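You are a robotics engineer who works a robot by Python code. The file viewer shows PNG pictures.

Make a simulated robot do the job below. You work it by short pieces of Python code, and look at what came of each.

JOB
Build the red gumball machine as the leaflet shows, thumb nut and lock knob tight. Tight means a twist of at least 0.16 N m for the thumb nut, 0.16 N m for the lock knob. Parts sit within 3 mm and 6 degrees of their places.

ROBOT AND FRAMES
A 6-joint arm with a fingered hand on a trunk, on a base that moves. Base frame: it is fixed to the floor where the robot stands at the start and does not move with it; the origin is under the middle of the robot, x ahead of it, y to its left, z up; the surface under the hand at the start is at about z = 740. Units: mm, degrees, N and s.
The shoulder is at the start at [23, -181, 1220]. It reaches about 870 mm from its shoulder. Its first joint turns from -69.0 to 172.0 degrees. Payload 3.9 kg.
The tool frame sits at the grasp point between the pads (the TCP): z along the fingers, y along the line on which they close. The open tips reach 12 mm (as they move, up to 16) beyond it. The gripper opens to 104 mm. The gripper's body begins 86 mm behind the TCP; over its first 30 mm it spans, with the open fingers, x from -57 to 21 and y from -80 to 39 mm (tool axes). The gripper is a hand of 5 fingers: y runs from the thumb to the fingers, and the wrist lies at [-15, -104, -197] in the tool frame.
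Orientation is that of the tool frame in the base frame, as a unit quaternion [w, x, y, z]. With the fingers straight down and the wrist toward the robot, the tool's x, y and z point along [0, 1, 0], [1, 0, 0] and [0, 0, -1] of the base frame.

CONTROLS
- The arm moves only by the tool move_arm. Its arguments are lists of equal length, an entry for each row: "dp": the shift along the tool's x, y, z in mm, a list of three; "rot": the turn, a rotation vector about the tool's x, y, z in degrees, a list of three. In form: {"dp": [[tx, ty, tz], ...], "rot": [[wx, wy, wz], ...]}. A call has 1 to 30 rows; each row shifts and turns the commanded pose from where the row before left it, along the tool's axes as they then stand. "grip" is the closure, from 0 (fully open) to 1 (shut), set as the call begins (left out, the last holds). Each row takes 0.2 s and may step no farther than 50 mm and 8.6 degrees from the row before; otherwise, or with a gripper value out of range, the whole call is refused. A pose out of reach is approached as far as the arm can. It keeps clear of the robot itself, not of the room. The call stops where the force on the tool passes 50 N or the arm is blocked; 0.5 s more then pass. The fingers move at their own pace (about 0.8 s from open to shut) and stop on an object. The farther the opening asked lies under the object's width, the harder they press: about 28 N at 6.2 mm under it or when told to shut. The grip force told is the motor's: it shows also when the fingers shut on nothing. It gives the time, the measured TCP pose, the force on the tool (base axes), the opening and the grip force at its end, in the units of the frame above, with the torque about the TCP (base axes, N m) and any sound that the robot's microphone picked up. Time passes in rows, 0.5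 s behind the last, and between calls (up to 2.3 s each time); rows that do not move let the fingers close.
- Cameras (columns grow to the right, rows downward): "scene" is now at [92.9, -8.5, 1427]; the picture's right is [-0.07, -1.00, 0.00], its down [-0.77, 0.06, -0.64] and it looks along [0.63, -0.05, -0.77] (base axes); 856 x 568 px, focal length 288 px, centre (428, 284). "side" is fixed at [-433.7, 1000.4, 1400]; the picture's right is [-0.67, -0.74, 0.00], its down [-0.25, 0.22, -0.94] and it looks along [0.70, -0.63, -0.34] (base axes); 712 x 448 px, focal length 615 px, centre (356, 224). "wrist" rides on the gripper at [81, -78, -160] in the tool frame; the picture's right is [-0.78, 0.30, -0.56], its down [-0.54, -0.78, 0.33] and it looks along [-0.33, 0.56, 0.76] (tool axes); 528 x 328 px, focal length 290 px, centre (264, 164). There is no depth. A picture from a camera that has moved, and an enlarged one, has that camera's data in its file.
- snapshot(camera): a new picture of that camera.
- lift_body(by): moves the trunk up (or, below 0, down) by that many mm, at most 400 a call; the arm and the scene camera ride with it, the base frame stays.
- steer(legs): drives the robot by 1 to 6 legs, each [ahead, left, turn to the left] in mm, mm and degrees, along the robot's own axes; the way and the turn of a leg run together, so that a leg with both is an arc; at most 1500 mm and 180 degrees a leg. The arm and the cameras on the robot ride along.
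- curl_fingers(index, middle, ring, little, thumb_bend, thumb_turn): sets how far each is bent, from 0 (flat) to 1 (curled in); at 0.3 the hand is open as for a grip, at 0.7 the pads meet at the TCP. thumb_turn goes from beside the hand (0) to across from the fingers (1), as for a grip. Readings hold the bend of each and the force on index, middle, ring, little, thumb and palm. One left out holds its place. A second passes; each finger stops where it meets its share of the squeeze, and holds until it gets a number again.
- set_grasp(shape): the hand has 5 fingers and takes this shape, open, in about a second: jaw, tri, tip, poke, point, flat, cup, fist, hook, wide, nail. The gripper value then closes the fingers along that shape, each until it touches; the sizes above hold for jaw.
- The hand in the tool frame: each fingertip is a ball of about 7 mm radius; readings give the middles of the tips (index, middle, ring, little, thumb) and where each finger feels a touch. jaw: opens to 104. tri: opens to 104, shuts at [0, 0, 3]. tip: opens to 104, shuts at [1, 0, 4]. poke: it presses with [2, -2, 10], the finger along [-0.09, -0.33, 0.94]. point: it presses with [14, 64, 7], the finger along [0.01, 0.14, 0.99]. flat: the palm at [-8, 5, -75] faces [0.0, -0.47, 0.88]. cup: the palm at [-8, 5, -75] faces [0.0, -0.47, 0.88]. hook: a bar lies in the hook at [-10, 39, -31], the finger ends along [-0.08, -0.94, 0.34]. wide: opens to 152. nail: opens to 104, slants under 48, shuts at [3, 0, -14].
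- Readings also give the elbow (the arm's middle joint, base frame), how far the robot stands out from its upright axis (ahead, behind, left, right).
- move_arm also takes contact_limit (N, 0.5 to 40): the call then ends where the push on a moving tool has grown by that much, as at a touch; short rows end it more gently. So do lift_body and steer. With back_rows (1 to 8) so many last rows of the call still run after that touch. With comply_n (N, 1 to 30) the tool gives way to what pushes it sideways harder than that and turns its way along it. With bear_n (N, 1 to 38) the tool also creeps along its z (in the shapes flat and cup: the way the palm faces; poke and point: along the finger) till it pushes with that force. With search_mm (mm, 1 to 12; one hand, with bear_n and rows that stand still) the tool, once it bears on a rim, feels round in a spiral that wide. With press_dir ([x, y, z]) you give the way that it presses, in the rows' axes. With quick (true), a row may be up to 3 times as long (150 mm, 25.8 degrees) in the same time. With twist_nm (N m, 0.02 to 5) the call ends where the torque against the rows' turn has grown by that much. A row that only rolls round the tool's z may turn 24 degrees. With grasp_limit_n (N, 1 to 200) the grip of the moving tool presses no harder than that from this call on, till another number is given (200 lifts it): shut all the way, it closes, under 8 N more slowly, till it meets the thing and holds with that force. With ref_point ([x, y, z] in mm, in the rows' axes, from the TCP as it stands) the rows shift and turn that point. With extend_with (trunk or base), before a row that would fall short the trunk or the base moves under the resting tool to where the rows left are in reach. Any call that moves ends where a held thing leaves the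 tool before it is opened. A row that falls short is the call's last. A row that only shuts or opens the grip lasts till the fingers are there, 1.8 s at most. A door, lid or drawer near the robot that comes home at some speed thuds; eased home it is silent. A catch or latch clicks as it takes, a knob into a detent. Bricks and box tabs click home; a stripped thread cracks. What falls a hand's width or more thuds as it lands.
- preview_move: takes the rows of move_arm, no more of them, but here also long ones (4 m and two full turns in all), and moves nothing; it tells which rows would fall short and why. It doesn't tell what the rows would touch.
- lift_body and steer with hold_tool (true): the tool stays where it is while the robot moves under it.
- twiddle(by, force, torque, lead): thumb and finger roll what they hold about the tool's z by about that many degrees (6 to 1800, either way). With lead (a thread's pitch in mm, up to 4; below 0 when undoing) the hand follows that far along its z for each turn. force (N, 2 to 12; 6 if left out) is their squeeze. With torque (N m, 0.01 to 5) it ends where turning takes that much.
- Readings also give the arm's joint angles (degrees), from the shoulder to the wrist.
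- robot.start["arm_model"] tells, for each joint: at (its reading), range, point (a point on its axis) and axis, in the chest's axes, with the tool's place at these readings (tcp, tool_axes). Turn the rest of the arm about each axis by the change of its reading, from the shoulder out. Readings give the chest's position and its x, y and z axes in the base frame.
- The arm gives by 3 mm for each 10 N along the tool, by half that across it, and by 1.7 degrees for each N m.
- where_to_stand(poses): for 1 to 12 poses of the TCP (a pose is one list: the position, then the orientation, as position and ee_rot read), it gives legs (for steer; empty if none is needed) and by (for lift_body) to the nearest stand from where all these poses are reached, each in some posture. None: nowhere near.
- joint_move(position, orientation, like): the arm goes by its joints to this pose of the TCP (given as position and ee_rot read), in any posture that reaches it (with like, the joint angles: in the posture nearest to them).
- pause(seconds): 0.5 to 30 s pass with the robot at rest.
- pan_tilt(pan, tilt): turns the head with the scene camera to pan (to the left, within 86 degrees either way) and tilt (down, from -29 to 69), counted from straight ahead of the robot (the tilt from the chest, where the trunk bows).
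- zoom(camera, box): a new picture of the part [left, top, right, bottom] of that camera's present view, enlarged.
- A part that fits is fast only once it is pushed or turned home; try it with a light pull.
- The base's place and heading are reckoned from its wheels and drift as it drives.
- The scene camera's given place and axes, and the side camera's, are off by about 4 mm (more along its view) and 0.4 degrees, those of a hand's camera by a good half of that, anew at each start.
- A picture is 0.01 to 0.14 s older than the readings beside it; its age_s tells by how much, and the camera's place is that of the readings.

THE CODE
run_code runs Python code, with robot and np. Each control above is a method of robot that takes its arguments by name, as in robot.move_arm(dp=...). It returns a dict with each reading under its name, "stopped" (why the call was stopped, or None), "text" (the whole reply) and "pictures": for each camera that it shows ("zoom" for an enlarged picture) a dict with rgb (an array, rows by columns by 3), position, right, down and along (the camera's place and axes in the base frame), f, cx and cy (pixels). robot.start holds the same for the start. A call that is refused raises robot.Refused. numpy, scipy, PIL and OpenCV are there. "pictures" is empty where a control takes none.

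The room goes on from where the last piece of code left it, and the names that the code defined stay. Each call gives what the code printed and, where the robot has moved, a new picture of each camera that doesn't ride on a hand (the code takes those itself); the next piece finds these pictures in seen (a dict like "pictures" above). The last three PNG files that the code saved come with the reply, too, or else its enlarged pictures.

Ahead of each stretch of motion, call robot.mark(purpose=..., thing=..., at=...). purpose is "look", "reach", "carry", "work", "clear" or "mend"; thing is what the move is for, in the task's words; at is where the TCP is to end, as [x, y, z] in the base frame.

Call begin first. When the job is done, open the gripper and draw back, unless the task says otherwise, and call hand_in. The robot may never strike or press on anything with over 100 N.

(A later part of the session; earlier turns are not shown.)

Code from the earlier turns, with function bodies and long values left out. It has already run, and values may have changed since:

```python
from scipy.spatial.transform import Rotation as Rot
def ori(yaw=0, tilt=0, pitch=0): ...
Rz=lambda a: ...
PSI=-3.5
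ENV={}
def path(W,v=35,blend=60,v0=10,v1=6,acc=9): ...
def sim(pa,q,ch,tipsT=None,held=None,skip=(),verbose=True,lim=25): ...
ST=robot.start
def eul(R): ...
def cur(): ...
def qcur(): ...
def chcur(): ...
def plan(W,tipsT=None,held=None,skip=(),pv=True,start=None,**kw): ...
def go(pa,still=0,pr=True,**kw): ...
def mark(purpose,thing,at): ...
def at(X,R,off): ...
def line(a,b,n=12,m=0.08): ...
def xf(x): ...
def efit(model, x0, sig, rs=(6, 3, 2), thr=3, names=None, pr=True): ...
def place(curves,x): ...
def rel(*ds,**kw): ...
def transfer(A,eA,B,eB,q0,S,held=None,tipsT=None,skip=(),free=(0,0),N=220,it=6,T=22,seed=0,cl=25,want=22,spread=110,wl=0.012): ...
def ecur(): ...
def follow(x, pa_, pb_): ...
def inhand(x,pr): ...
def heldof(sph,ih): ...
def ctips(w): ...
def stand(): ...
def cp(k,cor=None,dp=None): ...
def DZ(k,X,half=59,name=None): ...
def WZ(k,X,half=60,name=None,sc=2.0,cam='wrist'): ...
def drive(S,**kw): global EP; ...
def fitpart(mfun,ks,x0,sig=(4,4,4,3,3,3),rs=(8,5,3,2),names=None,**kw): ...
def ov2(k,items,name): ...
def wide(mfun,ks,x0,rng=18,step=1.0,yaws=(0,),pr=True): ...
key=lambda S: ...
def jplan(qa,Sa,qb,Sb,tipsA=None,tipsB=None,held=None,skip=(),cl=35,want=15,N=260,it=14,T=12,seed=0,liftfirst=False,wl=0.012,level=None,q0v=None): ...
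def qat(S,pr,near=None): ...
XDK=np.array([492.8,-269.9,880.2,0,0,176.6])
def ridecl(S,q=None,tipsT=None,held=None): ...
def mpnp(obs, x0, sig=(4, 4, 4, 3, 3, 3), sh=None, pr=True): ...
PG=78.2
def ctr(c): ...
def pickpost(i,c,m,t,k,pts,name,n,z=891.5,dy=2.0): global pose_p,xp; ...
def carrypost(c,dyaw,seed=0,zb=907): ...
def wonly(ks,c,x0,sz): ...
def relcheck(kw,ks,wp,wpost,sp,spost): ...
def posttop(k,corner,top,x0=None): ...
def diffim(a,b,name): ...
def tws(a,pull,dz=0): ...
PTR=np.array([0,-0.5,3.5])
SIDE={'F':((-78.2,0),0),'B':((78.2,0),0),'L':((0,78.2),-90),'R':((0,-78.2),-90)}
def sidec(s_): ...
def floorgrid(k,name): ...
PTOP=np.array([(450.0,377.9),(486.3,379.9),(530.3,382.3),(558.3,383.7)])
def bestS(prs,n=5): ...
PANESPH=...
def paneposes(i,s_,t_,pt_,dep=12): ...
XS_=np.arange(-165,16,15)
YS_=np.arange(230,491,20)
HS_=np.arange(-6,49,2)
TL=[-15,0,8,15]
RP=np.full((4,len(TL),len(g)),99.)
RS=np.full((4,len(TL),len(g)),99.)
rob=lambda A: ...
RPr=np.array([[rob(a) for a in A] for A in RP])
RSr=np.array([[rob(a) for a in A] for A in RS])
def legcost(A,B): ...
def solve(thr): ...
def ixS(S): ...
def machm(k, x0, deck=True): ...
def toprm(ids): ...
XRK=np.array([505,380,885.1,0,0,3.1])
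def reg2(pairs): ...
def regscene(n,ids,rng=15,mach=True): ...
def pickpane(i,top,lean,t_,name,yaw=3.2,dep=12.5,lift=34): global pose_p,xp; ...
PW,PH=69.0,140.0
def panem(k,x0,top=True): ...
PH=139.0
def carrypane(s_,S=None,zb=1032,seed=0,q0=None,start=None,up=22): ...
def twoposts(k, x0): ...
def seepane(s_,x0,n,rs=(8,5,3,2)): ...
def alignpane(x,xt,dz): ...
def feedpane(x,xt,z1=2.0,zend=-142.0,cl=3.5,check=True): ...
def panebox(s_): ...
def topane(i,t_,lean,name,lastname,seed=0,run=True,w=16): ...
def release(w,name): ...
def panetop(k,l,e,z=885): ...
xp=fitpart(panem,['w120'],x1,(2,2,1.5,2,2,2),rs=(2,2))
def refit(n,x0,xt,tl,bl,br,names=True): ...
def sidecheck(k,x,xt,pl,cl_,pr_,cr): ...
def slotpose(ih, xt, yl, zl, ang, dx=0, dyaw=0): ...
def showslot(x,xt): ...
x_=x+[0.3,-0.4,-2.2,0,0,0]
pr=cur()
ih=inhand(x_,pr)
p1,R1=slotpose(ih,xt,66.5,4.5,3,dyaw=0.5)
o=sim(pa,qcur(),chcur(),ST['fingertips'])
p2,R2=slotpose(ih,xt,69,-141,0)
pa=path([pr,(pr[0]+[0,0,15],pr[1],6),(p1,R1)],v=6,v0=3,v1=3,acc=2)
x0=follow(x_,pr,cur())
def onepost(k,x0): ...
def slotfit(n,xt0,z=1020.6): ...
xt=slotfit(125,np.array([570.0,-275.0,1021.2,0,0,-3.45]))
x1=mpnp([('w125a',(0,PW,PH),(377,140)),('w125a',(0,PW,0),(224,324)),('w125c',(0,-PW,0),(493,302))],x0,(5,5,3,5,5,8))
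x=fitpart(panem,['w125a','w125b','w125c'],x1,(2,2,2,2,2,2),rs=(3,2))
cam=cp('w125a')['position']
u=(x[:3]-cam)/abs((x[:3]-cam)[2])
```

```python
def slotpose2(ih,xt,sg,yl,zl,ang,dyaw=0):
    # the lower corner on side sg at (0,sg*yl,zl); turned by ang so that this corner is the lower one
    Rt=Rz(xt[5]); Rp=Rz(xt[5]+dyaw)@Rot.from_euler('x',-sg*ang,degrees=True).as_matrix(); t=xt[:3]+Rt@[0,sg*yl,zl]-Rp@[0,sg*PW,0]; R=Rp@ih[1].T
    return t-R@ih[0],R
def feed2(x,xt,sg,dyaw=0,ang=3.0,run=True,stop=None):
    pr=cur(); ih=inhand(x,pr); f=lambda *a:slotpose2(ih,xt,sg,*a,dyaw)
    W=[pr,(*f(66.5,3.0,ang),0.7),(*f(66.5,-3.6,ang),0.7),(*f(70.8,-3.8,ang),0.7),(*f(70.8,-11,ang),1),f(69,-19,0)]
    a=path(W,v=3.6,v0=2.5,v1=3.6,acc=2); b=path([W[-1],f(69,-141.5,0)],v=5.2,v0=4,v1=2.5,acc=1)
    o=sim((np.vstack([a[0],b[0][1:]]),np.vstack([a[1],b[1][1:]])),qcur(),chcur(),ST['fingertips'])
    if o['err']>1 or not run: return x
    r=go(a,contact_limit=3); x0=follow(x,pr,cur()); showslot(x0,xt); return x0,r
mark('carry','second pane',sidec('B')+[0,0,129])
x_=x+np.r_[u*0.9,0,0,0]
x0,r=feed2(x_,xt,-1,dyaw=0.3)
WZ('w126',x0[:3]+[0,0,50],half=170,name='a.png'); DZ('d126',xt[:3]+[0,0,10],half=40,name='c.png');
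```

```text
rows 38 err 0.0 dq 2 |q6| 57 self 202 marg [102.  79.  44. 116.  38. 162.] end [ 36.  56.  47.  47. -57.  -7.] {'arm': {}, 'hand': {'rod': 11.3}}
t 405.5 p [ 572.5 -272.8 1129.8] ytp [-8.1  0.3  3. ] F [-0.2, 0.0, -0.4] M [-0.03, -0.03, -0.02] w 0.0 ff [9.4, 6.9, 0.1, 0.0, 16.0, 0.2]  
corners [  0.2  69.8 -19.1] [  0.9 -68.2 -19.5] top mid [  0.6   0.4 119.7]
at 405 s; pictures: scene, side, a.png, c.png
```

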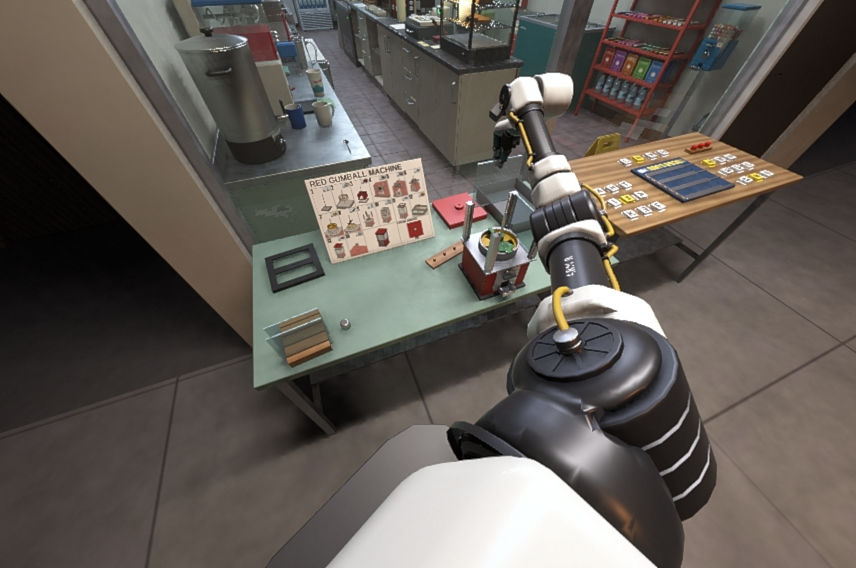

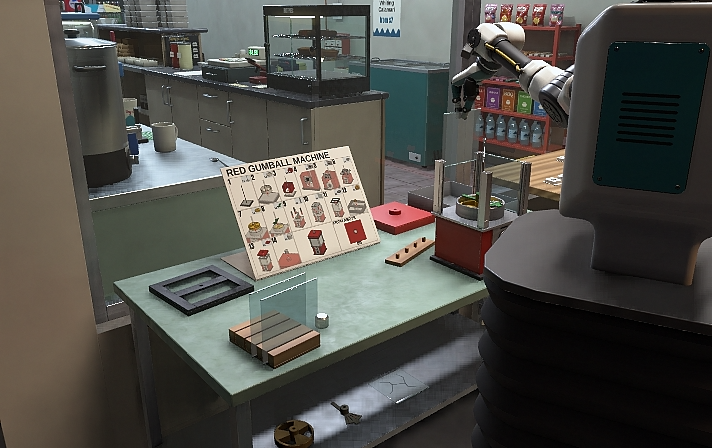

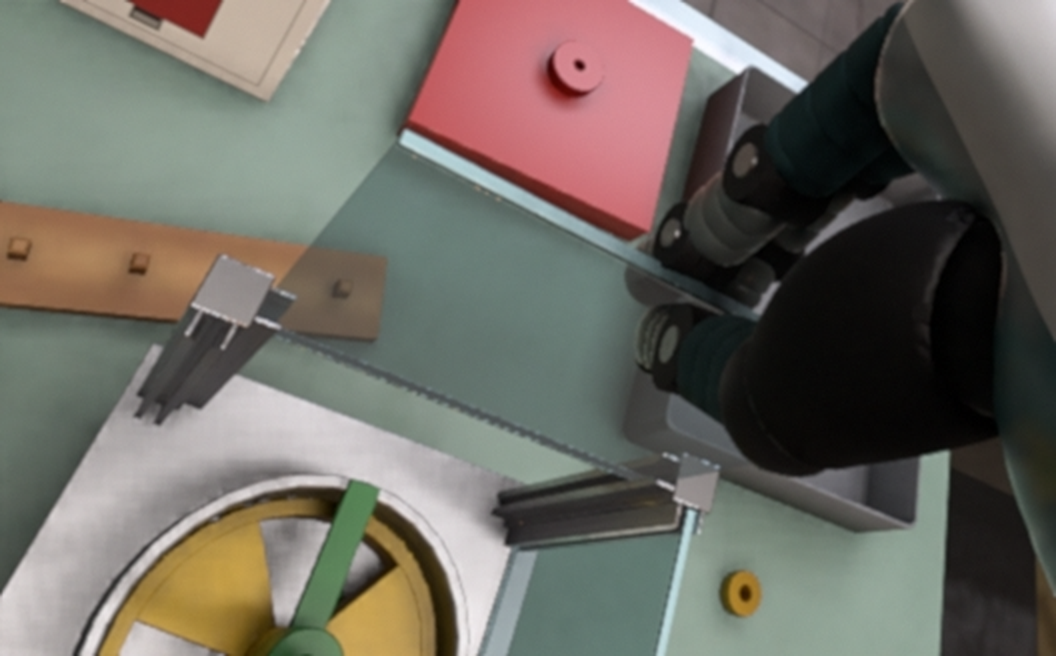

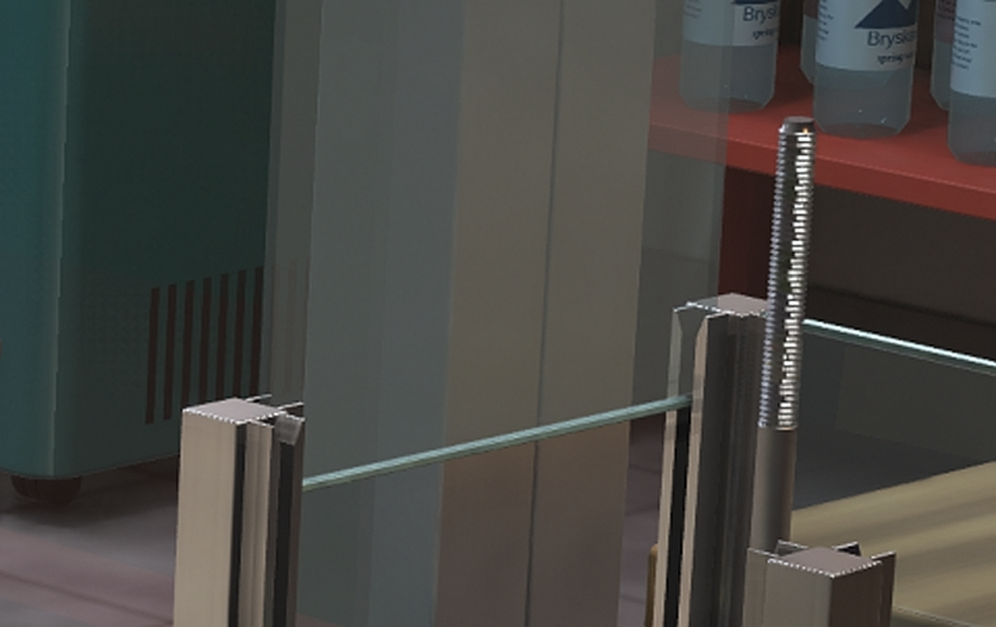

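```python
pr=cur(); r=go(rel((0,0,-123),v=5.2,v0=3,v1=2.5,acc=1),contact_limit=3.5); x0=follow(x0,pr,cur()); showslot(x0,xt)
WZ('w127',x0[:3]+[0,0,90],half=200,name='a.png'); DZ('d127',XDK[:3]+[0,0,100],half=75,name='c.png');
```

```text
t 411.4 p [ 571.4 -272.8 1010.1] ytp [-7.9  0.1  3.2] F [0.0, -1.1, 1.4] M [0.0, 0.01, 0.01] w 0.0 ff [8.9, 7.4, 0.1, 0.0, 16.2, 0.0] STOP:stopped in row 25: the force on the tool changed by as much as was asked; the commanded pose now lies on the r 
corners [  -0.7   69.4 -139.1] [   0.3  -68.6 -139. ] top mid [-0.5  0.4 -0. ]
at 411 s; pictures: scene, side, a.png, c.png
```

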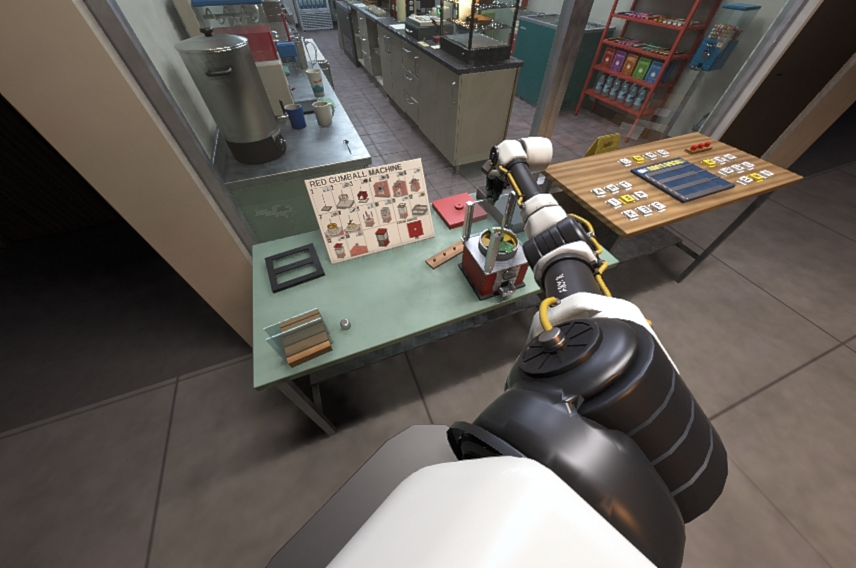

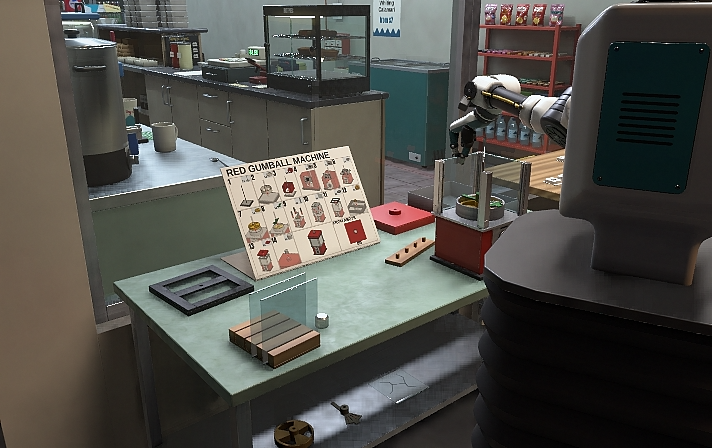

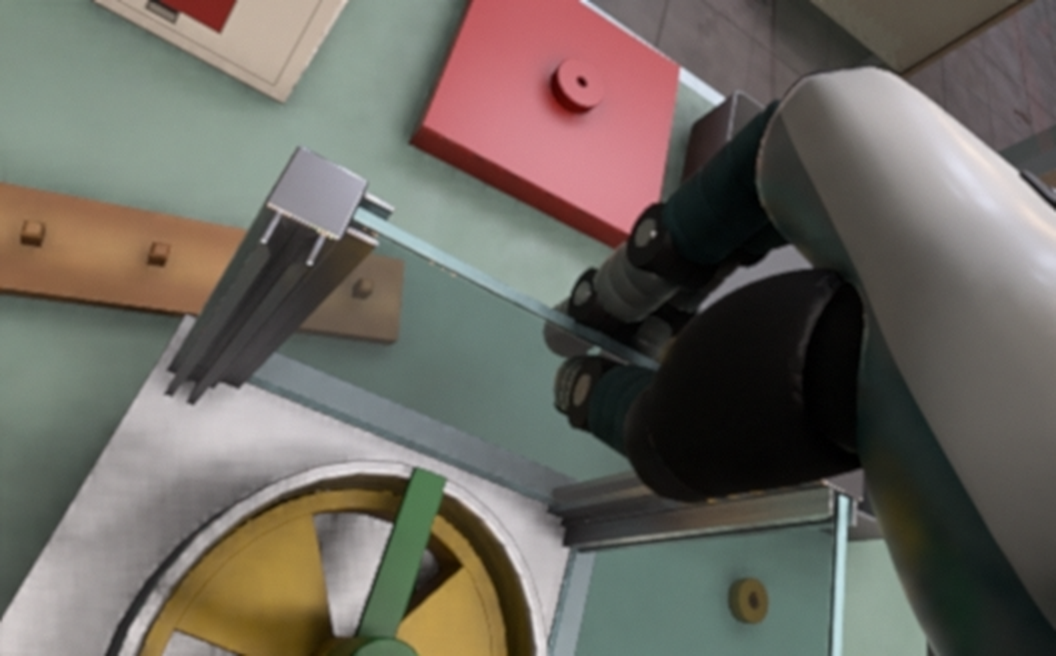

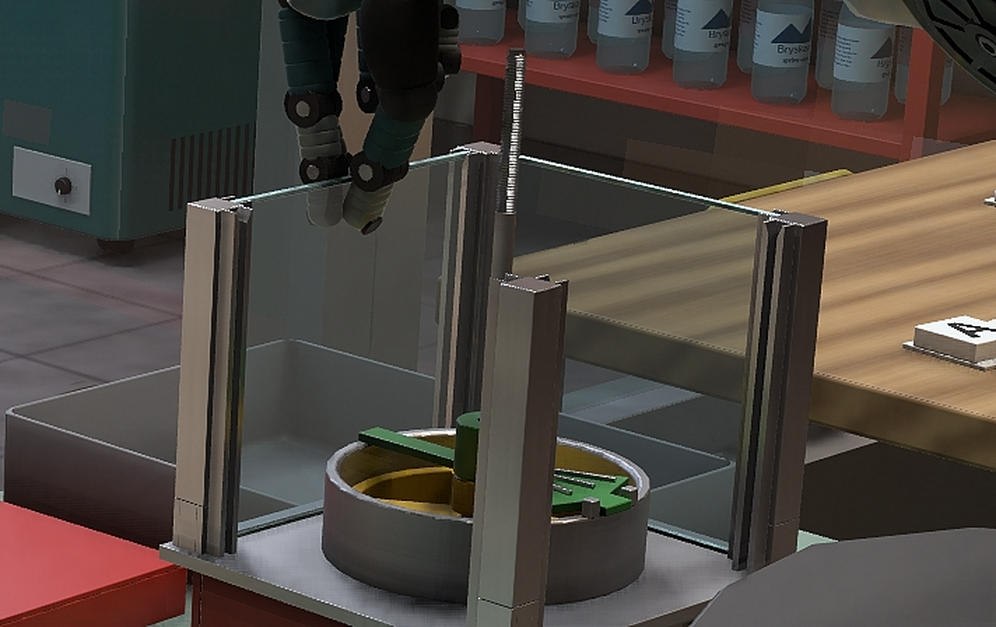

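```python
ENV['cpaneB']=panebox('B')
g=np.array([[x_,y_,h_,96] for x_ in XS_ for y_ in YS_ for h_ in HS_],float); KG=key(g); IX={k:i for i,k in enumerate(KG)}
for jl in (2,3):
  for jf in (1,2,3):
    m_=np.min([RPr[1,jl],RSr[2,jl],RPr[0,jf]],0)-100*(g[:,0]<-140)
    for j in np.argsort(-m_)[:2]:
        b=np.where(RSr[0,jf]>=18)[0]; c_=np.linalg.norm(g[b,:2]-g[j,:2],axis=1)+5*abs(g[b,2]-g[j,2]); jb=b[c_.argmin()]
        print(TL[jl],TL[jf],g[j,:3],'%.0f'%m_[j],[round(a) for a in (RP[1,jl,j],RS[2,jl,j],RP[0,jf,j])],'F at',g[jb,:3],round(RS[0,jf,jb]))
```

```text
8 0 [-45. 410.   0.] 0 [0, 15, 0] F at [-45. 410.  -2.] 22
8 0 [-45. 410.  18.] 0 [0, 0, 0] F at [-45. 410.  -2.] 22
8 8 [-45. 410.   0.] 0 [0, 15, 0] F at [-45. 390.  -2.] 20
8 8 [-45. 410.  18.] 0 [0, 0, 0] F at [-45. 390.  -2.] 20
8 15 [-45. 410.   0.] 0 [0, 15, 0] F at [-60. 350.   0.] 20
8 15 [-45. 410.  18.] 0 [0, 0, 0] F at [-60. 350.   0.] 20
15 0 [-45. 410.   0.] 0 [0, 15, 0] F at [-45. 410.  -2.] 22
15 0 [-45. 410.  18.] 0 [0, 0, 0] F at [-45. 410.  -2.] 22
15 8 [-45. 410.   0.] 0 [0, 15, 0] F at [-45. 390.  -2.] 20
15 8 [-45. 410.  18.] 0 [0, 0, 0] F at [-45. 390.  -2.] 20
15 15 [-135.  450.   24.] 11 [24, 26, 21] F at [-105.  330.    4.] 21
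15 15 [-90. 490.  18.] 2 [17, 28, 15] F at [-105.  330.    4.] 21
at 411 s; pictures: none, as the robot has not moved
```

```python
sh_=(len(XS_),len(YS_),len(HS_)); print('x',XS_[:5],'y',YS_[8:],'h',HS_[11:20])
for nm,A in (('L15',RS[2,3]),('p1 15',RP[1,3]),('p0 15',RP[0,3]),('p0 8',RP[0,2]),('p0 0',RP[0,1])):
    print(nm); print(np.hstack([np.c_[A.reshape(sh_)[xi,8:,11:20],np.full(6,-1)] for xi in (1,2,3)]).round().astype(int))
for nm,A in (('F15',RS[0,3]),('F8',RS[0,2]),('F0',RS[0,1])):
    print(nm,HS_[3:12]); print(np.hstack([np.c_[A.reshape(sh_)[xi,6:,3:12],np.full(8,-1)] for xi in (2,3,4)]).round().astype(int))
```

```text
x [-165 -150 -135 -120 -105] y [390 410 430 450 470 490] h [16 18 20 22 24 26 28 30 32]
L15
[[24 22 21 20 19 19  0  0  0 -1 20 19 17 17 18  0  0  0  0 -1 16 15 15 16  0  0  0  0  0 -1]
 [21 25 25 24 23 22  0  0  0 -1 24 22 21 20 20  0  0  0  0 -1 20 19 18 19  0  0  0  0  0 -1]
 [ 3 12 18 23 27 25 13  0  0 -1 23 27 25 24 23  0  0  0  0 -1 24 23 22 21  0  0  0  0  0 -1]
 [ 0  0  0  0 12 18 18  0  0 -1  7 14 20 24 26 16  0  0  0 -1 24 27 26 25 15  0  0  0  0 -1]
 [ 0  0  0  0  0  0  0  0  0 -1  0  0  0  0 12 18  0  0  0 -1  7 15 20 25 20  0  0  0  0 -1]
 [ 0  0  0  0  0  0  0  0  0 -1  0  0  0  0  0  0  0  0  0 -1  0  0  0  0  9 14  0  0  0 -1]]
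p1 15
[[ 0  0  0  0  4 10 16 23 28 -1  0  0  0  0  0  4 12 20 26 -1  0  0  0  0  0  0  9 18 23 -1]
 [ 0  0  1  6 11 18 24 29 34 -1  0  0  0  0  6 14 22 27 33 -1  0  0  0  0  2 11 19 25 31 -1]
 [ 0  3  8 13 20 25 30 35 42 -1  0  0  2  8 16 23 28 34 40 -1  0  0  0  4 13 21 26 32 36 -1]
 [ 6 10 15 22 26 31 36 42 42 -1  0  5 11 18 24 29 35 40 39 -1  0  0  7 15 22 28 34 37 35 -1]
 [13 18 24 27 32 37 43 43 41 -1  7 13 20 25 30 36 41 40 38 -1  2  9 18 24 29 35 38 36 35 -1]
 [20 25 28 33 38 44 44 43 41 -1 16 23 27 32 37 42 41 39 38 -1 12 20 25 31 37 39 37 36 34 -1]]
p0 15
[[ 0  0  0  0  0  0  8 18 23 -1  0  0  0  0  0  0  5 15 21 -1  0  0  0  0  0  0  2 13 19 -1]
 [ 0  0  0  0  1 11 19 25 31 -1  0  0  0  0  0  8 17 23 30 -1  0  0  0  0  0  6 15 21 28 -1]
 [ 0  0  0  4 13 21 26 33 35 -1  0  0  0  1 11 19 25 31 32 -1  0  0  0  0  9 17 23 30 29 -1]
 [ 0  0  7 15 22 28 34 36 34 -1  0  0  4 14 21 27 33 32 31 -1  0  0  1 12 19 25 31 29 28 -1]
 [ 2  9 18 24 29 36 36 35 34 -1  0  7 16 22 28 35 33 32 31 -1  0  5 15 21 27 32 30 29 28 -1]
 [12 20 25 31 37 37 36 35 33 -1  9 19 24 30 36 34 33 31 30 -1  8 17 23 30 32 31 30 28 27 -1]]
p0 8
[[ 0  0  0  0  0  0  0  4 14 -1  0  0  0  0  0  0  0  1 11 -1  0  0  0  0  0  0  0  0  8 -1]
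 [ 0  0  0  0  0  0  6 17 22 -1  0  0  0  0  0  0  3 14 20 -1  0  0  0  0  0  0  0 11 18 -1]
 [ 0  0  0  0  0  9 18 24 30 -1  0  0  0  0  0  6 16 22 28 -1  0  0  0  0  0  3 14 20 27 -1]
 [ 0  0  0  2 11 20 25 32 35 -1  0  0  0  0  8 18 23 30 32 -1  0  0  0  0  6 16 22 29 29 -1]
 [ 0  0  5 13 21 27 33 36 34 -1  0  0  1 11 19 25 32 32 31 -1  0  0  0 10 18 24 31 29 28 -1]
 [ 0  7 16 23 28 35 36 35 33 -1  0  4 14 21 27 34 33 32 30 -1  0  2 13 20 26 32 30 29 27 -1]]
p0 0
[[ 0  0  0  0  0  0  0  0  0 -1  0  0  0  0  0  0  0  0  0 -1  0  0  0  0  0  0  0  0  0 -1]
 [ 0  0  0  0  0  0  0  0 10 -1  0  0  0  0  0  0  0  0  6 -1  0  0  0  0  0  0  0  0  3 -1]
 [ 0  0  0  0  0  0  2 12 20 -1  0  0  0  0  0  0  0  9 17 -1  0  0  0  0  0  0  0  6 15 -1]
 [ 0  0  0  0  0  4 14 21 27 -1  0  0  0  0  0  1 12 19 25 -1  0  0  0  0  0  0  9 17 23 -1]
 [ 0  0  0  0  7 16 22 28 34 -1  0  0  0  0  4 14 21 27 33 -1  0  0  0  0  1 12 19 25 30 -1]
 [ 0  0  0  9 18 24 30 35 35 -1  0  0  0  6 17 22 29 33 32 -1  0  0  0  4 15 21 27 30 29 -1]]
F15 [ 0  2  4  6  8 10 12 14 16]
[[ 0  0  0  0  0  0 10  8  0 -1  0  0  0 12 22 16  6  0  0 -1  0 20 21 21 16  0  0  0  0 -1]
 [ 0  0  0  0  0  0  0  0  0 -1  0  0  0  0  0  0  0  0  0 -1  0  0  0  0  0 11  6  0  0 -1]
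 [ 0  0  0  0  0  0  0  0  0 -1  0  0  0  0  0  0  0  0  0 -1  0  0  0  0  0  0  0  0  0 -1]
 [ 0  0  0  0  0  0  0  0  0 -1  0  0  0  0  0  0  0  0  0 -1  0  0  0  0  0  0  0  0  0 -1]
 [ 0  0  0  0  0  0  0  0  0 -1  0  0  0  0  0  0  0  0  0 -1  0  0  0  0  0  0  0  0  0 -1]
 [ 0  0  0  0  0  0  0  0  0 -1  0  0  0  0  0  0  0  0  0 -1  0  0  0  0  0  0  0  0  0 -1]
 [ 0  0  0  0  0  0  0  0  0 -1  0  0  0  0  0  0  0  0  0 -1  0  0  0  0  0  0  0  0  0 -1]
 [ 0  0  0  0  0  0  0  0  0 -1  0  0  0  0  0  0  0  0  0 -1  0  0  0  0  0  0  0  0  0 -1]]
F8 [ 0  2  4  6  8 10 12 14 16]
[[ 0  8 21 24 24 19  8  0  0 -1 24 23 22 23 19  8  0  0  0 -1 21 21 22 20  8  0  0  0  0 -1]
 [ 0  0  0  0  0  0 17  7  0 -1  0  0  0 19 24 16  5  0  0 -1 15 23 23 23 16  4  0  0  0 -1]
 [ 0  0  0  0  0  0  0  0  0 -1  0  0  0  0  0  0  0  0  0 -1  0  0  0  0  9 15  4  0  0 -1]
 [ 0  0  0  0  0  0  0  0  0 -1  0  0  0  0  0  0  0  0  0 -1  0  0  0  0  0  0  0  0  0 -1]
 [ 0  0  0  0  0  0  0  0  0 -1  0  0  0  0  0  0  0  0  0 -1  0  0  0  0  0  0  0  0  0 -1]
 [ 0  0  0  0  0  0  0  0  0 -1  0  0  0  0  0  0  0  0  0 -1  0  0  0  0  0  0  0  0  0 -1]
 [ 0  0  0  0  0  0  0  0  0 -1  0  0  0  0  0  0  0  0  0 -1  0  0  0  0  0  0  0  0  0 -1]
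 [ 0  0  0  0  0  0  0  0  0 -1  0  0  0  0  0  0  0  0  0 -1  0  0  0  0  0  0  0  0  0 -1]]
F0 [ 0  2  4  6  8 10 12 14 16]
[[26 25 24 25 23 13  0  0  0 -1 23 23 23 24 14  0  0  0  0 -1 22 22 24 15  0  0  0  0  0 -1]
 [ 7 20 26 26 26 19  6  0  0 -1 26 25 25 25 19  6  0  0  0 -1 24 24 24 20  7  0  0  0  0 -1]
 [ 0  0  0  0 12 21 16  0  0 -1  0  7 20 25 24 15  0  0  0 -1 23 26 25 24 15  0  0  0  0 -1]
 [ 0  0  0  0  0  0  0  0  0 -1  0  0  0  0  0  0 14  1  0 -1  0  0  0 15 22 13  0  0  0 -1]
 [ 0  0  0  0  0  0  0  0  0 -1  0  0  0  0  0  0  0  0  0 -1  0  0  0  0  0  0  0  0  0 -1]
 [ 0  0  0  0  0  0  0  0  0 -1  0  0  0  0  0  0  0  0  0 -1  0  0  0  0  0  0  0  0  0 -1]
 [ 0  0  0  0  0  0  0  0  0 -1  0  0  0  0  0  0  0  0  0 -1  0  0  0  0  0  0  0  0  0 -1]
 [ 0  0  0  0  0  0  0  0  0 -1  0  0  0  0  0  0  0  0  0 -1  0  0  0  0  0  0  0  0  0 -1]]
at 411 s; pictures: none, as the robot has not moved
```

```python
Sd=np.array([-135,446,23.2,96.]); s0=stand(); p0,R0=cur(); A=p0+[0,0,30]
qa=sim(path([cur(),(A,R0)]),qcur(),chcur(),verbose=False)['q']
(pg,Rg),ih,_=paneposes(1,'L',14,0); qb=qat(Sd,(pg+[0,0,45],Rg)); print(qb)
W1,qv,W2=jplan(qa,s0,qb,Sd,tipsA=ctips(16),cl=30,seed=0)
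print(np.array([w[0] for w in W1]).round().T, np.array([w[0] for w in W2]).round().T)
pa=plan([(A,R0,14)]+W1[1:],tipsT=ctips(16),pv=False,v=42,v0=7,v1=12,acc=8)
```

```text
[ 17.  15.  95.  13. -72.  26.]
jplan pen 0.0 margin 25 clear 37 ride 999 len 546 qv [ 29.  43.  83.  34. -79.  20.] via [ 574.  -35. 1034.] [-3.  6. -2.]
[[ 579.  583.  585.  585.  585.  584.  583.  582.  580.  578.  576.  574.]
 [-267. -245. -223. -202. -180. -159. -138. -118.  -97.  -76.  -56.  -35.]
 [1042. 1056. 1066. 1072. 1076. 1077. 1075. 1071. 1065. 1057. 1047. 1034.]] [[ 567.  563.  559.  554.  549.  543.  536.  529.  521.  513.  503.  493.]
 [ 178.  198.  217.  236.  255.  274.  292.  309.  327.  344.  361.  378.]
 [1034. 1026. 1017. 1008.  998.  988.  978.  968.  957.  946.  935.  923.]]
rows 10 err 0.0 dq 7 |q6| 58 self 146 marg [ 97.  64.  46. 116.  35. 153.] end [ 31.  41.  82.  33. -80.  19.] {'arm': {}, 'hand': {'rod': 13.5, 'cpaneB': 5.7}}
at 411 s; pictures: none, as the robot has not moved
```

```python
release(16,'second pane')
pa=plan([(cur()[0]+[0,0,32],cur()[1],12)]+W1[1:],tipsT=ctips(16),pv=False,v=42,v0=7,v1=12,acc=8)
mark('reach','third pane',pg)
r=go(pa)
if not r['stopped'] and ridecl(Sd)>35:
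    drive(Sd); prs=regscene(128,[0,1])
```

```text
t 413.0 p [ 571.5 -272.6 1009.8] ytp [-8.1  0.1  3. ] F [0.1, -0.8, -0.5] M [0.03, 0.04, 0.01] w 16.8 ff [0.0, 0.0, 0.1, 0.0, 0.1, 0.0]  {'mean force': [0.11, -0.36, 0.54]}
rows 10 err 0.0 dq 7 |q6| 58 self 146 marg [ 97.  64.  45. 117.  35. 153.] end [ 31.  41.  82.  33. -80.  19.] {'arm': {}, 'hand': {'rod': 13.4, 'cpaneB': 5.6}}
t 415.5 p [ 573.7  -33.2 1035. ] ytp [-3.   5.8 -2.1] F [0.2, -0.6, -0.6] M [-0.01, 0.03, 0.0] w 16.8 ff [0.0, 0.0, 0.1, 0.0, 0.0, 0.0]  
ride {}
t 417.5 p [ 566.7  178.3 1035.6] ytp [-0.8  5.8 -2. ] F [0.2, 0.9, 0.3] M [-0.02, 0.03, 0.03] w 16.8 ff [0.1, 0.0, 0.1, 0.1, 0.1, 0.1]  
stand [-126.4  445.3   22.6   96. ]
wide [ 490.8 -269.9  880.2    0.     0.   176.6] score 2.85 next 1.98
fit [ 492.66 -272.73  878.33   -0.01   -0.03  176.6 ] sd [0.29 0.36 0.33 0.04 0.05 0.06] n 88 inl 0.80
wide [505.  378.  885.1   0.    0.    3.1] score 2.76 next 2.16
fit [504.65 378.39 885.1   -0.03   0.55   3.16] sd [0.12 0.09 0.05 0.06 0.18 0.08] n 61 inl 0.95
at 417 s; pictures: scene, side, o1.png, o2.png
```

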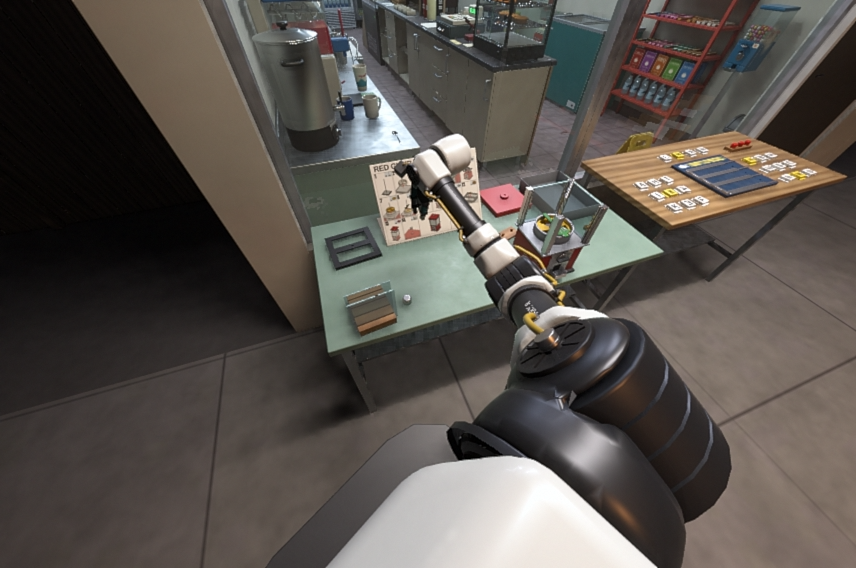

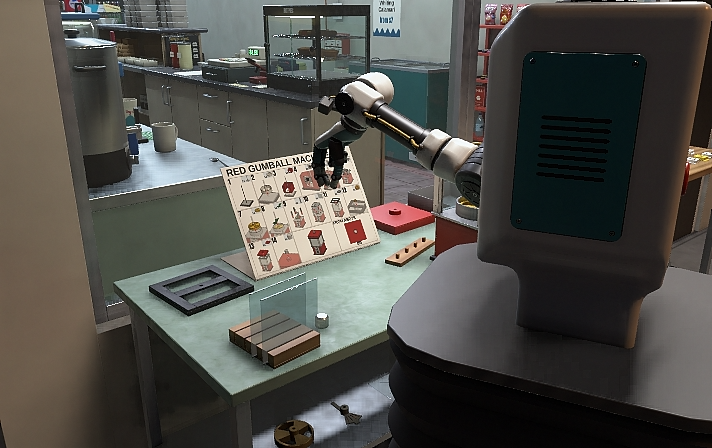

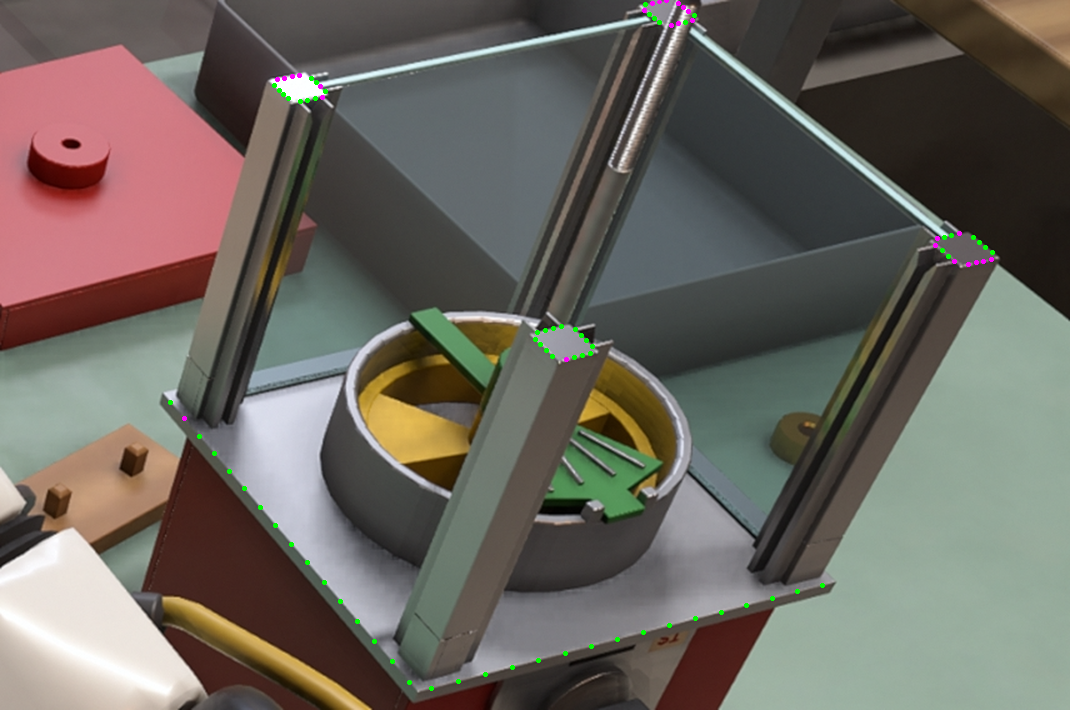

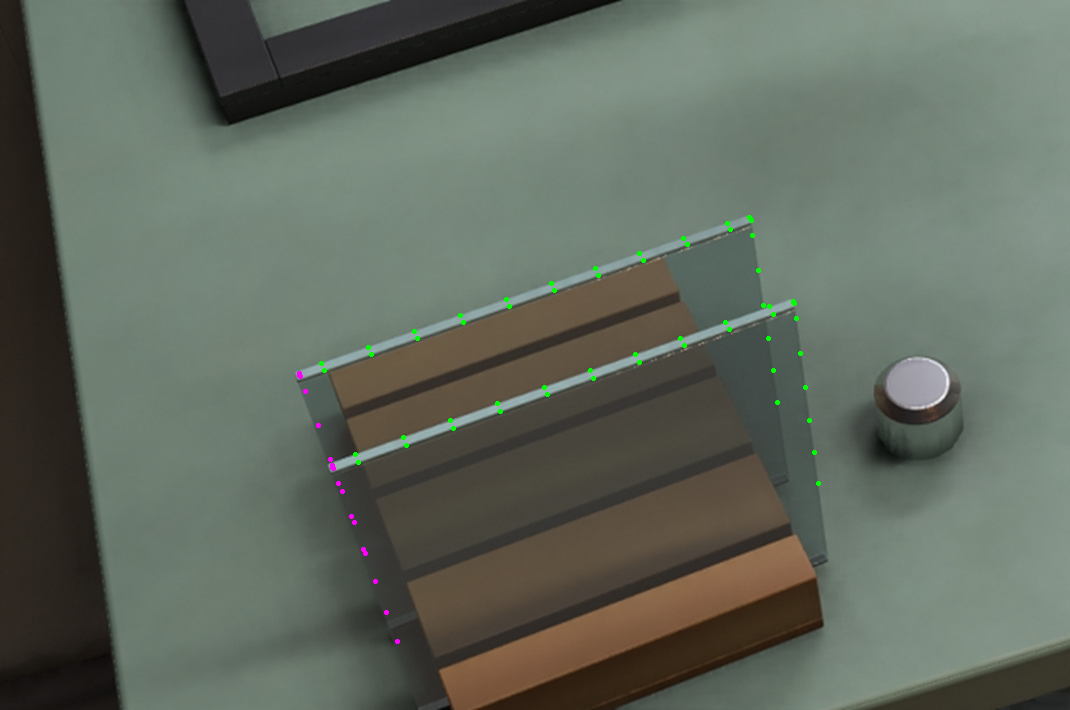

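```python
reg2([(np.array([491.0,-270.8]),XDK),(np.array([504.7,378.8]),XRK)])
R=ori(3.2,15,0); pg=at(np.r_[PTOP[1]+[1.5,-1],872.5],R,PTR)
W=transfer(cur()[0],ecur(),pg+[0,0,40],eul(R),qcur(),chcur(),tipsT=ctips(16),free=(5,4),cl=28,spread=50,wl=0.03,want=16,it=8)
pa=plan(W[1:],tipsT=ctips(16),pv=False,v=42,v0=10,v1=5,acc=7); print(pa[0][::2].round().T)
o=sim(pa,qcur(),chcur(),ctips(16),verbose=False); sim(path([(pg+[0,0,40],R),(pg,R)]),o['q'],chcur(),ctips(16))
if o['err']<1 and min(list(o['hand'].values())+[25])>12:
    r=go(pa); print(ST['fingertips'])
    WZ('w129',np.r_[PTOP[1],885],half=150,name='a.png')
```

```text
res [[0.0, 0.1], [-0.0, -0.1]]
frame mended by [1.  1.1] 0.13 deg
transfer: margin 24 clear 28 len 276 end [ 16.  15.  95.  14. -71.  26.]
rows 10 err 0.0 dq 4 |q6| 71 self 22 marg [ 82.  38.  49. 131.  35. 145.] end [ 16.  15.  95.  14. -71.  26.] {'arm': {}, 'hand': {'pane1': 20.7}}
[[ 568.  559.  540.  513.  496.  488.]
 [ 179.  207.  257.  318.  359.  378.]
 [1036. 1019.  989.  953.  928.  916.]]
rows 3 err 0.0 dq 3 |q6| 65 self 15 marg [ 81.  37.  49. 150.  44. 146.] end [ 15.  14.  89.  13. -65.  25.] {'arm': {}, 'hand': {'pane0': 1.4, 'pane1': 4.6}}
t 419.9 p [486.7 378.4 914.9] ytp [ 2.9 15.2 -0.1] F [0.4, 0.1, -0.5] M [0.01, 0.01, 0.0] w 16.8 ff [0.0, 0.1, 0.1, 0.0, 0.0, 0.1]  
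[[9.7, 14.9, 4.3], [-9.1, 14.6, 4.0], [-24.7, -7.2, -56.0], [-36.5, -7.2, -61.6], [-0.8, -16.8, 3.2]]
at 420 s; pictures: scene, side, a.png
```

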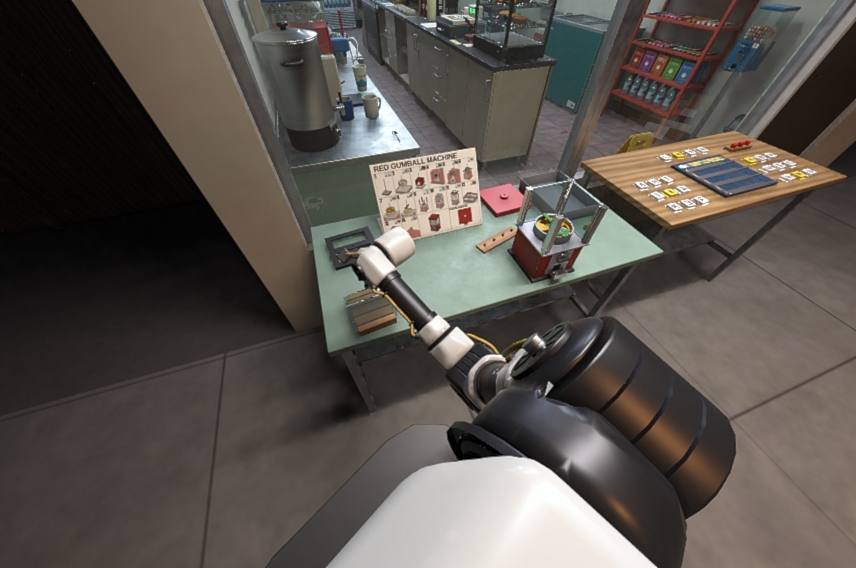

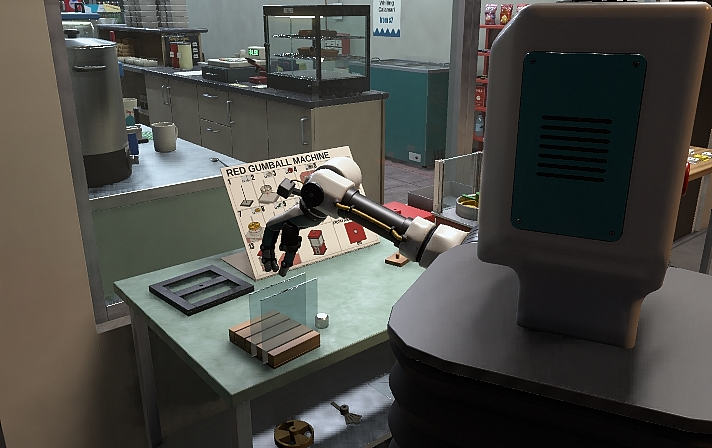

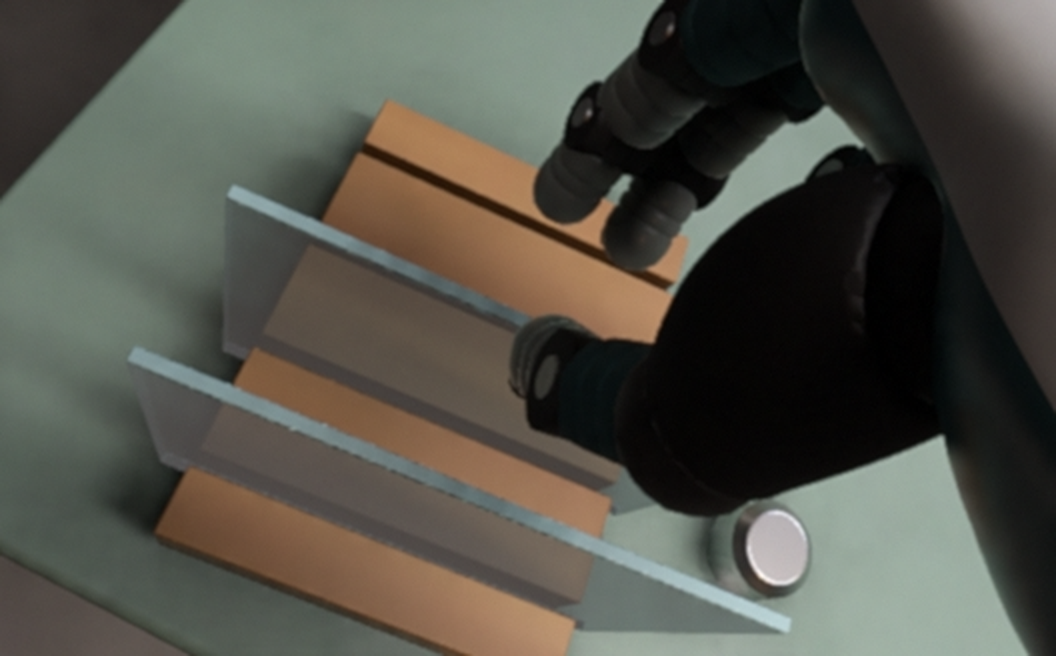

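```python
tp_=panetop('w129',(232,191),(515,319)); panetop('w129',(133,355),(789,626))
if np.linalg.norm(tp_-PTOP[1])<4.5:
    r=pickpane(1,tp_,2.0,15,'third pane')
    WZ('w130',xp[:3]+[0,0,90],half=170,name='a.png')
    xq=fitpart(panem,['w130'],xp+[-1,0,2,0,0,0],(3,3,2,2,2,2),rs=(7,4,3,2),names={'w130':'a.png'})
```

```text
top [487.01 378.09 885.  ] yaw 2.7
top [451.43 375.98 885.  ] yaw 3.3
t 422.6 p [493.4 376.3 878. ] ytp [ 3.3 15.   0.3] F [-0.5, -0.3, 0.2] M [0.05, 0.01, 0.0] w 16.8 ff [0.0, 0.0, 0.1, 0.1, 0.0, 0.0]  
t 424.2 p [493.7 376.5 877.8] ytp [ 3.3 15.   0.3] F [0.0, 0.0, -0.2] M [0.0, -0.01, -0.01] w 0.6 ff [7.9, 5.8, 0.0, 0.0, 13.6, 0.1]  {'mean force': [-0.06, -0.18, 0.03]}
[[8.1, 4.9, 4.1], [-9.6, 5.0, 2.4], [-1.3, -7.9, 1.7]]
t 426.1 p [492.1 376.4 910.8] ytp [ 3.3 15.   0.3] F [-1.2, 0.6, -0.1] M [0.0, -0.03, 0.01] w 0.3 ff [7.8, 6.6, 0.0, 0.1, 14.2, 0.1]  
[[8.9, 4.4, 4.7], [-9.6, 5.0, 2.4], [-0.4, -8.3, 1.8]] [487.41 378.08 777.     0.    -0.     3.2 ]
fit [487.66 376.42 777.46  -1.19   1.5    5.74] sd [0.3  0.53 1.04 0.4  0.09 0.17] n 50 inl 0.90
at 426 s; pictures: scene, side, a.png
```

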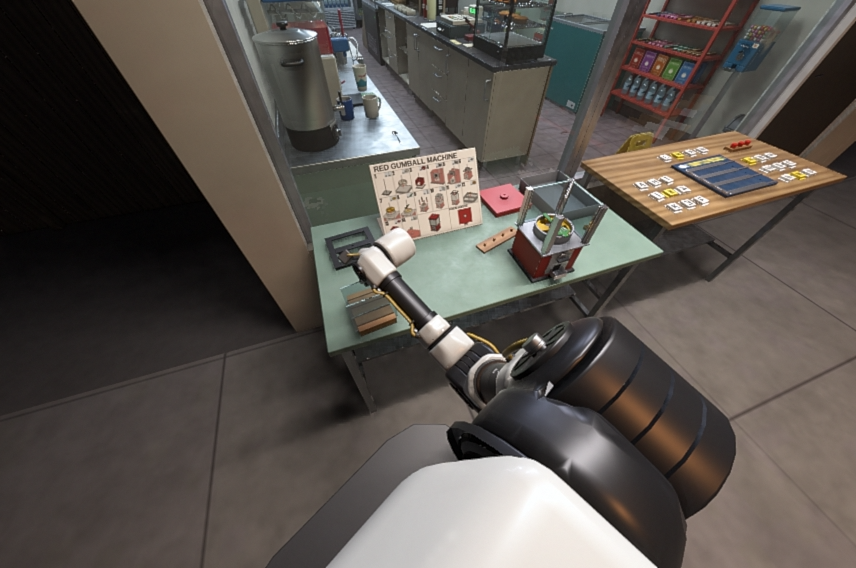

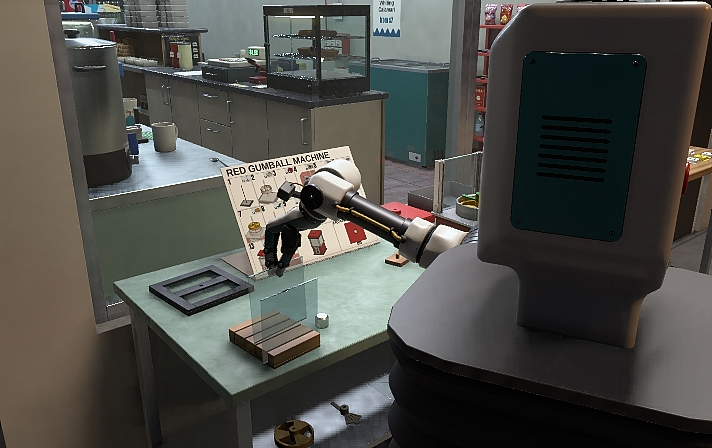

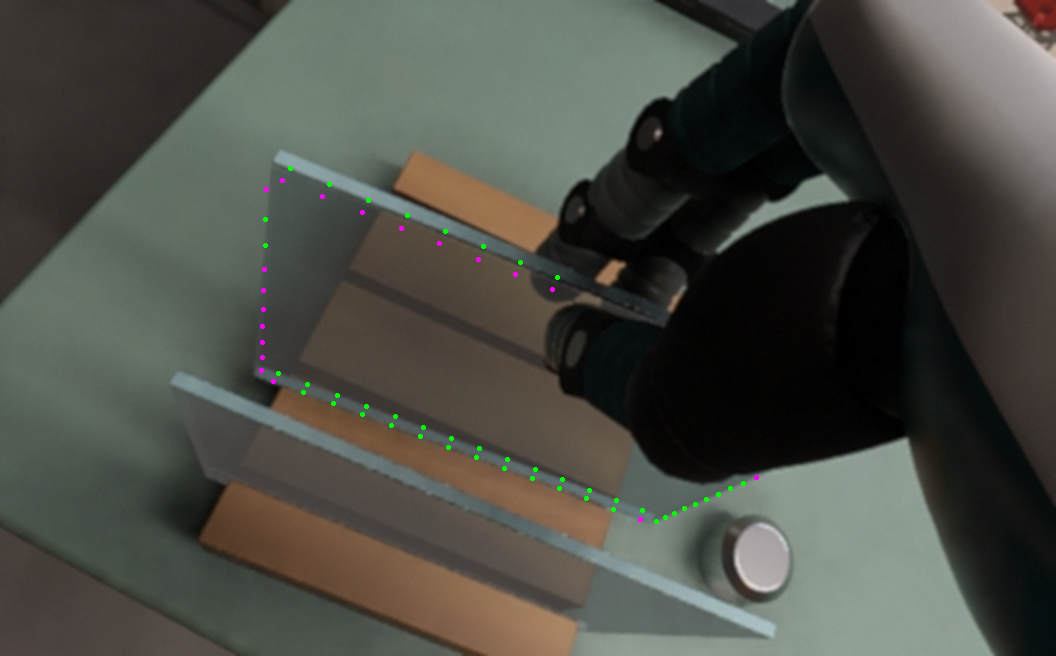

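```python
def refit1(k,x0,tl,bl,br):
    x1=mpnp([(k,(0,PW,PH),tl),(k,(0,PW,0),bl),(k,(0,-PW,0),br)],x0,(5,5,2,5,5,8)); return fitpart(panem,[k],x1,(2,2,1.5,2,2,2),rs=(2,2))
xp=refit1('w130',xp+[0,0,3,0,0,0],(277,157),(257,372),(655,517)); pose_p=cur()
def hoverpane(s_,sg,zl=9):
    xt=np.r_[sidec(s_)[:2],1020.6,0,0,PSI+SIDE[s_][1]]; return slotpose2(inhand(xp,pose_p),xt,sg,66.5,zl,3.0),xt
def carrypane2(s_,sg,seed=0,up=22):
    hp=heldof(PANESPH,inhand(xp,pose_p)); (pp,R2),xt=hoverpane(s_,sg); print(pp,eul(R2))
    W=transfer(cur()[0],ecur(),pp+[0,0,up],eul(R2),qcur(),chcur(),held=hp,cl=28,spread=110,wl=0.015,want=16,it=10,seed=seed,free=(3,3))
    pa=plan(W[1:]+[(pp,R2)],held=hp,pv=False,v=38,v0=8,v1=5,acc=6); print(pa[0][::3].round().T); print(np.array([eul(R) for R in pa[1][::3]]).round().T); return pa,xt
pa,xt=carrypane2('L',-1)
```

```text
pnp [486.72 377.32 781.39  -0.48   2.4    6.43] res [-0. -0.  1.  0. -2. -0.]
fit [486.32 377.7  782.44  -0.43   2.28   5.98] sd [0.19 0.32 0.73 0.25 0.08 0.14] n 60 inl 0.95
[ 490.83 -191.84 1161.39] [-96.28  18.33   2.47]
transfer: margin 22 clear 29 len 942 end [ 41.  66.  56.  10. -89.  84.]
rows 23 err 0.0 dq 5 |q6| 70 self 23 marg [ 80.  38.  45. 142.  23.  84.] end [ 35.  67.  57.  14. -87.  88.] {'arm': {}, 'hand': {}, 'held': {'panerack': 15.3, 'cpostFL': 7.7, 'cpostBL': 14.4, 'cpaneB': 20.4}}
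[[ 492.  498.  511.  530.  541.  536.  513.  492.]
 [ 376.  333.  246.  150.   66.  -22. -121. -187.]
 [ 911.  933.  976. 1026. 1069. 1111. 1154. 1180.]]
[[  3.  -2. -14. -32. -51. -70. -86. -96.]
 [ 15.  14.  13.  12.  12.  13.  16.  18.]
 [  0.  -0.  -1.  -1.  -0.   1.   2.   2.]]
at 426 s; pictures: none, as the robot has not moved
```

```python
mark('carry','third pane',sidec('L')+[0,0,129])
r=go(pa); x0=follow(xp,pose_p,cur()); showslot(x0,xt)
def seepane2(x0,xt0,n):
    Rt=Rz(xt0[5]); ka,kb,kc='w%da'%n,'w%db'%n,'w%dc'%n
    WZ(ka,x0[:3]+[0,0,50],half=170,name='a.png'); WZ(kb,xt0[:3]+Rt@[0,70,0],half=44); WZ(kc,xt0[:3]+Rt@[0,-70,0],half=44)
    xt=slotfit(n,xt0); xa=wide(panem,[ka],x0,7,1,yaws=(-2,0,2),pr=False)
    xa=fitpart(panem,[ka],xa,(3,3,2,2,2,2),rs=(5,3,2),pr=False); x=fitpart(panem,[ka,kb,kc],xa,(2,2,2,2,2,2),rs=(4,3,2)); showslot(x,xt)
    for k,nm in ((ka,'a.png'),(kb,'o1.png'),(kc,'o2.png')): ov2(k,[(twoposts,xt),(panem,x)],nm)
    return x,xt
x,xt=seepane2(x0,xt,131)
```

```text
t 431.5 p [ 493.5 -191.6 1164.1] ytp [-96.1  17.9   2.9] F [0.1, 0.2, -0.9] M [0.02, 0.02, 0.0] w 0.1 ff [7.8, 7.1, 0.0, 0.0, 14.7, 0.0]  
corners [ 0.4 73.1 18.4] [  0.7 -64.8  12.2] top mid [ -0.5  -2.1 154.1]
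posts [array([ 577.09, -196.55,  -92.56]), array([ 421.46, -188.03,  -91.63])] apart 155.9
fit [ 505.92 -187.63 1043.89   -0.67   -4.63  -88.24] sd [0.06 0.08 0.3  0.05 0.07 0.04] n 90 inl 0.79
corners [-10.9  74.9  28.8] [  0.9 -62.1  17.8] top mid [ -6.   -4.9 161.8]
at 432 s; pictures: scene, side, a.png, o1.png, o2.png
```

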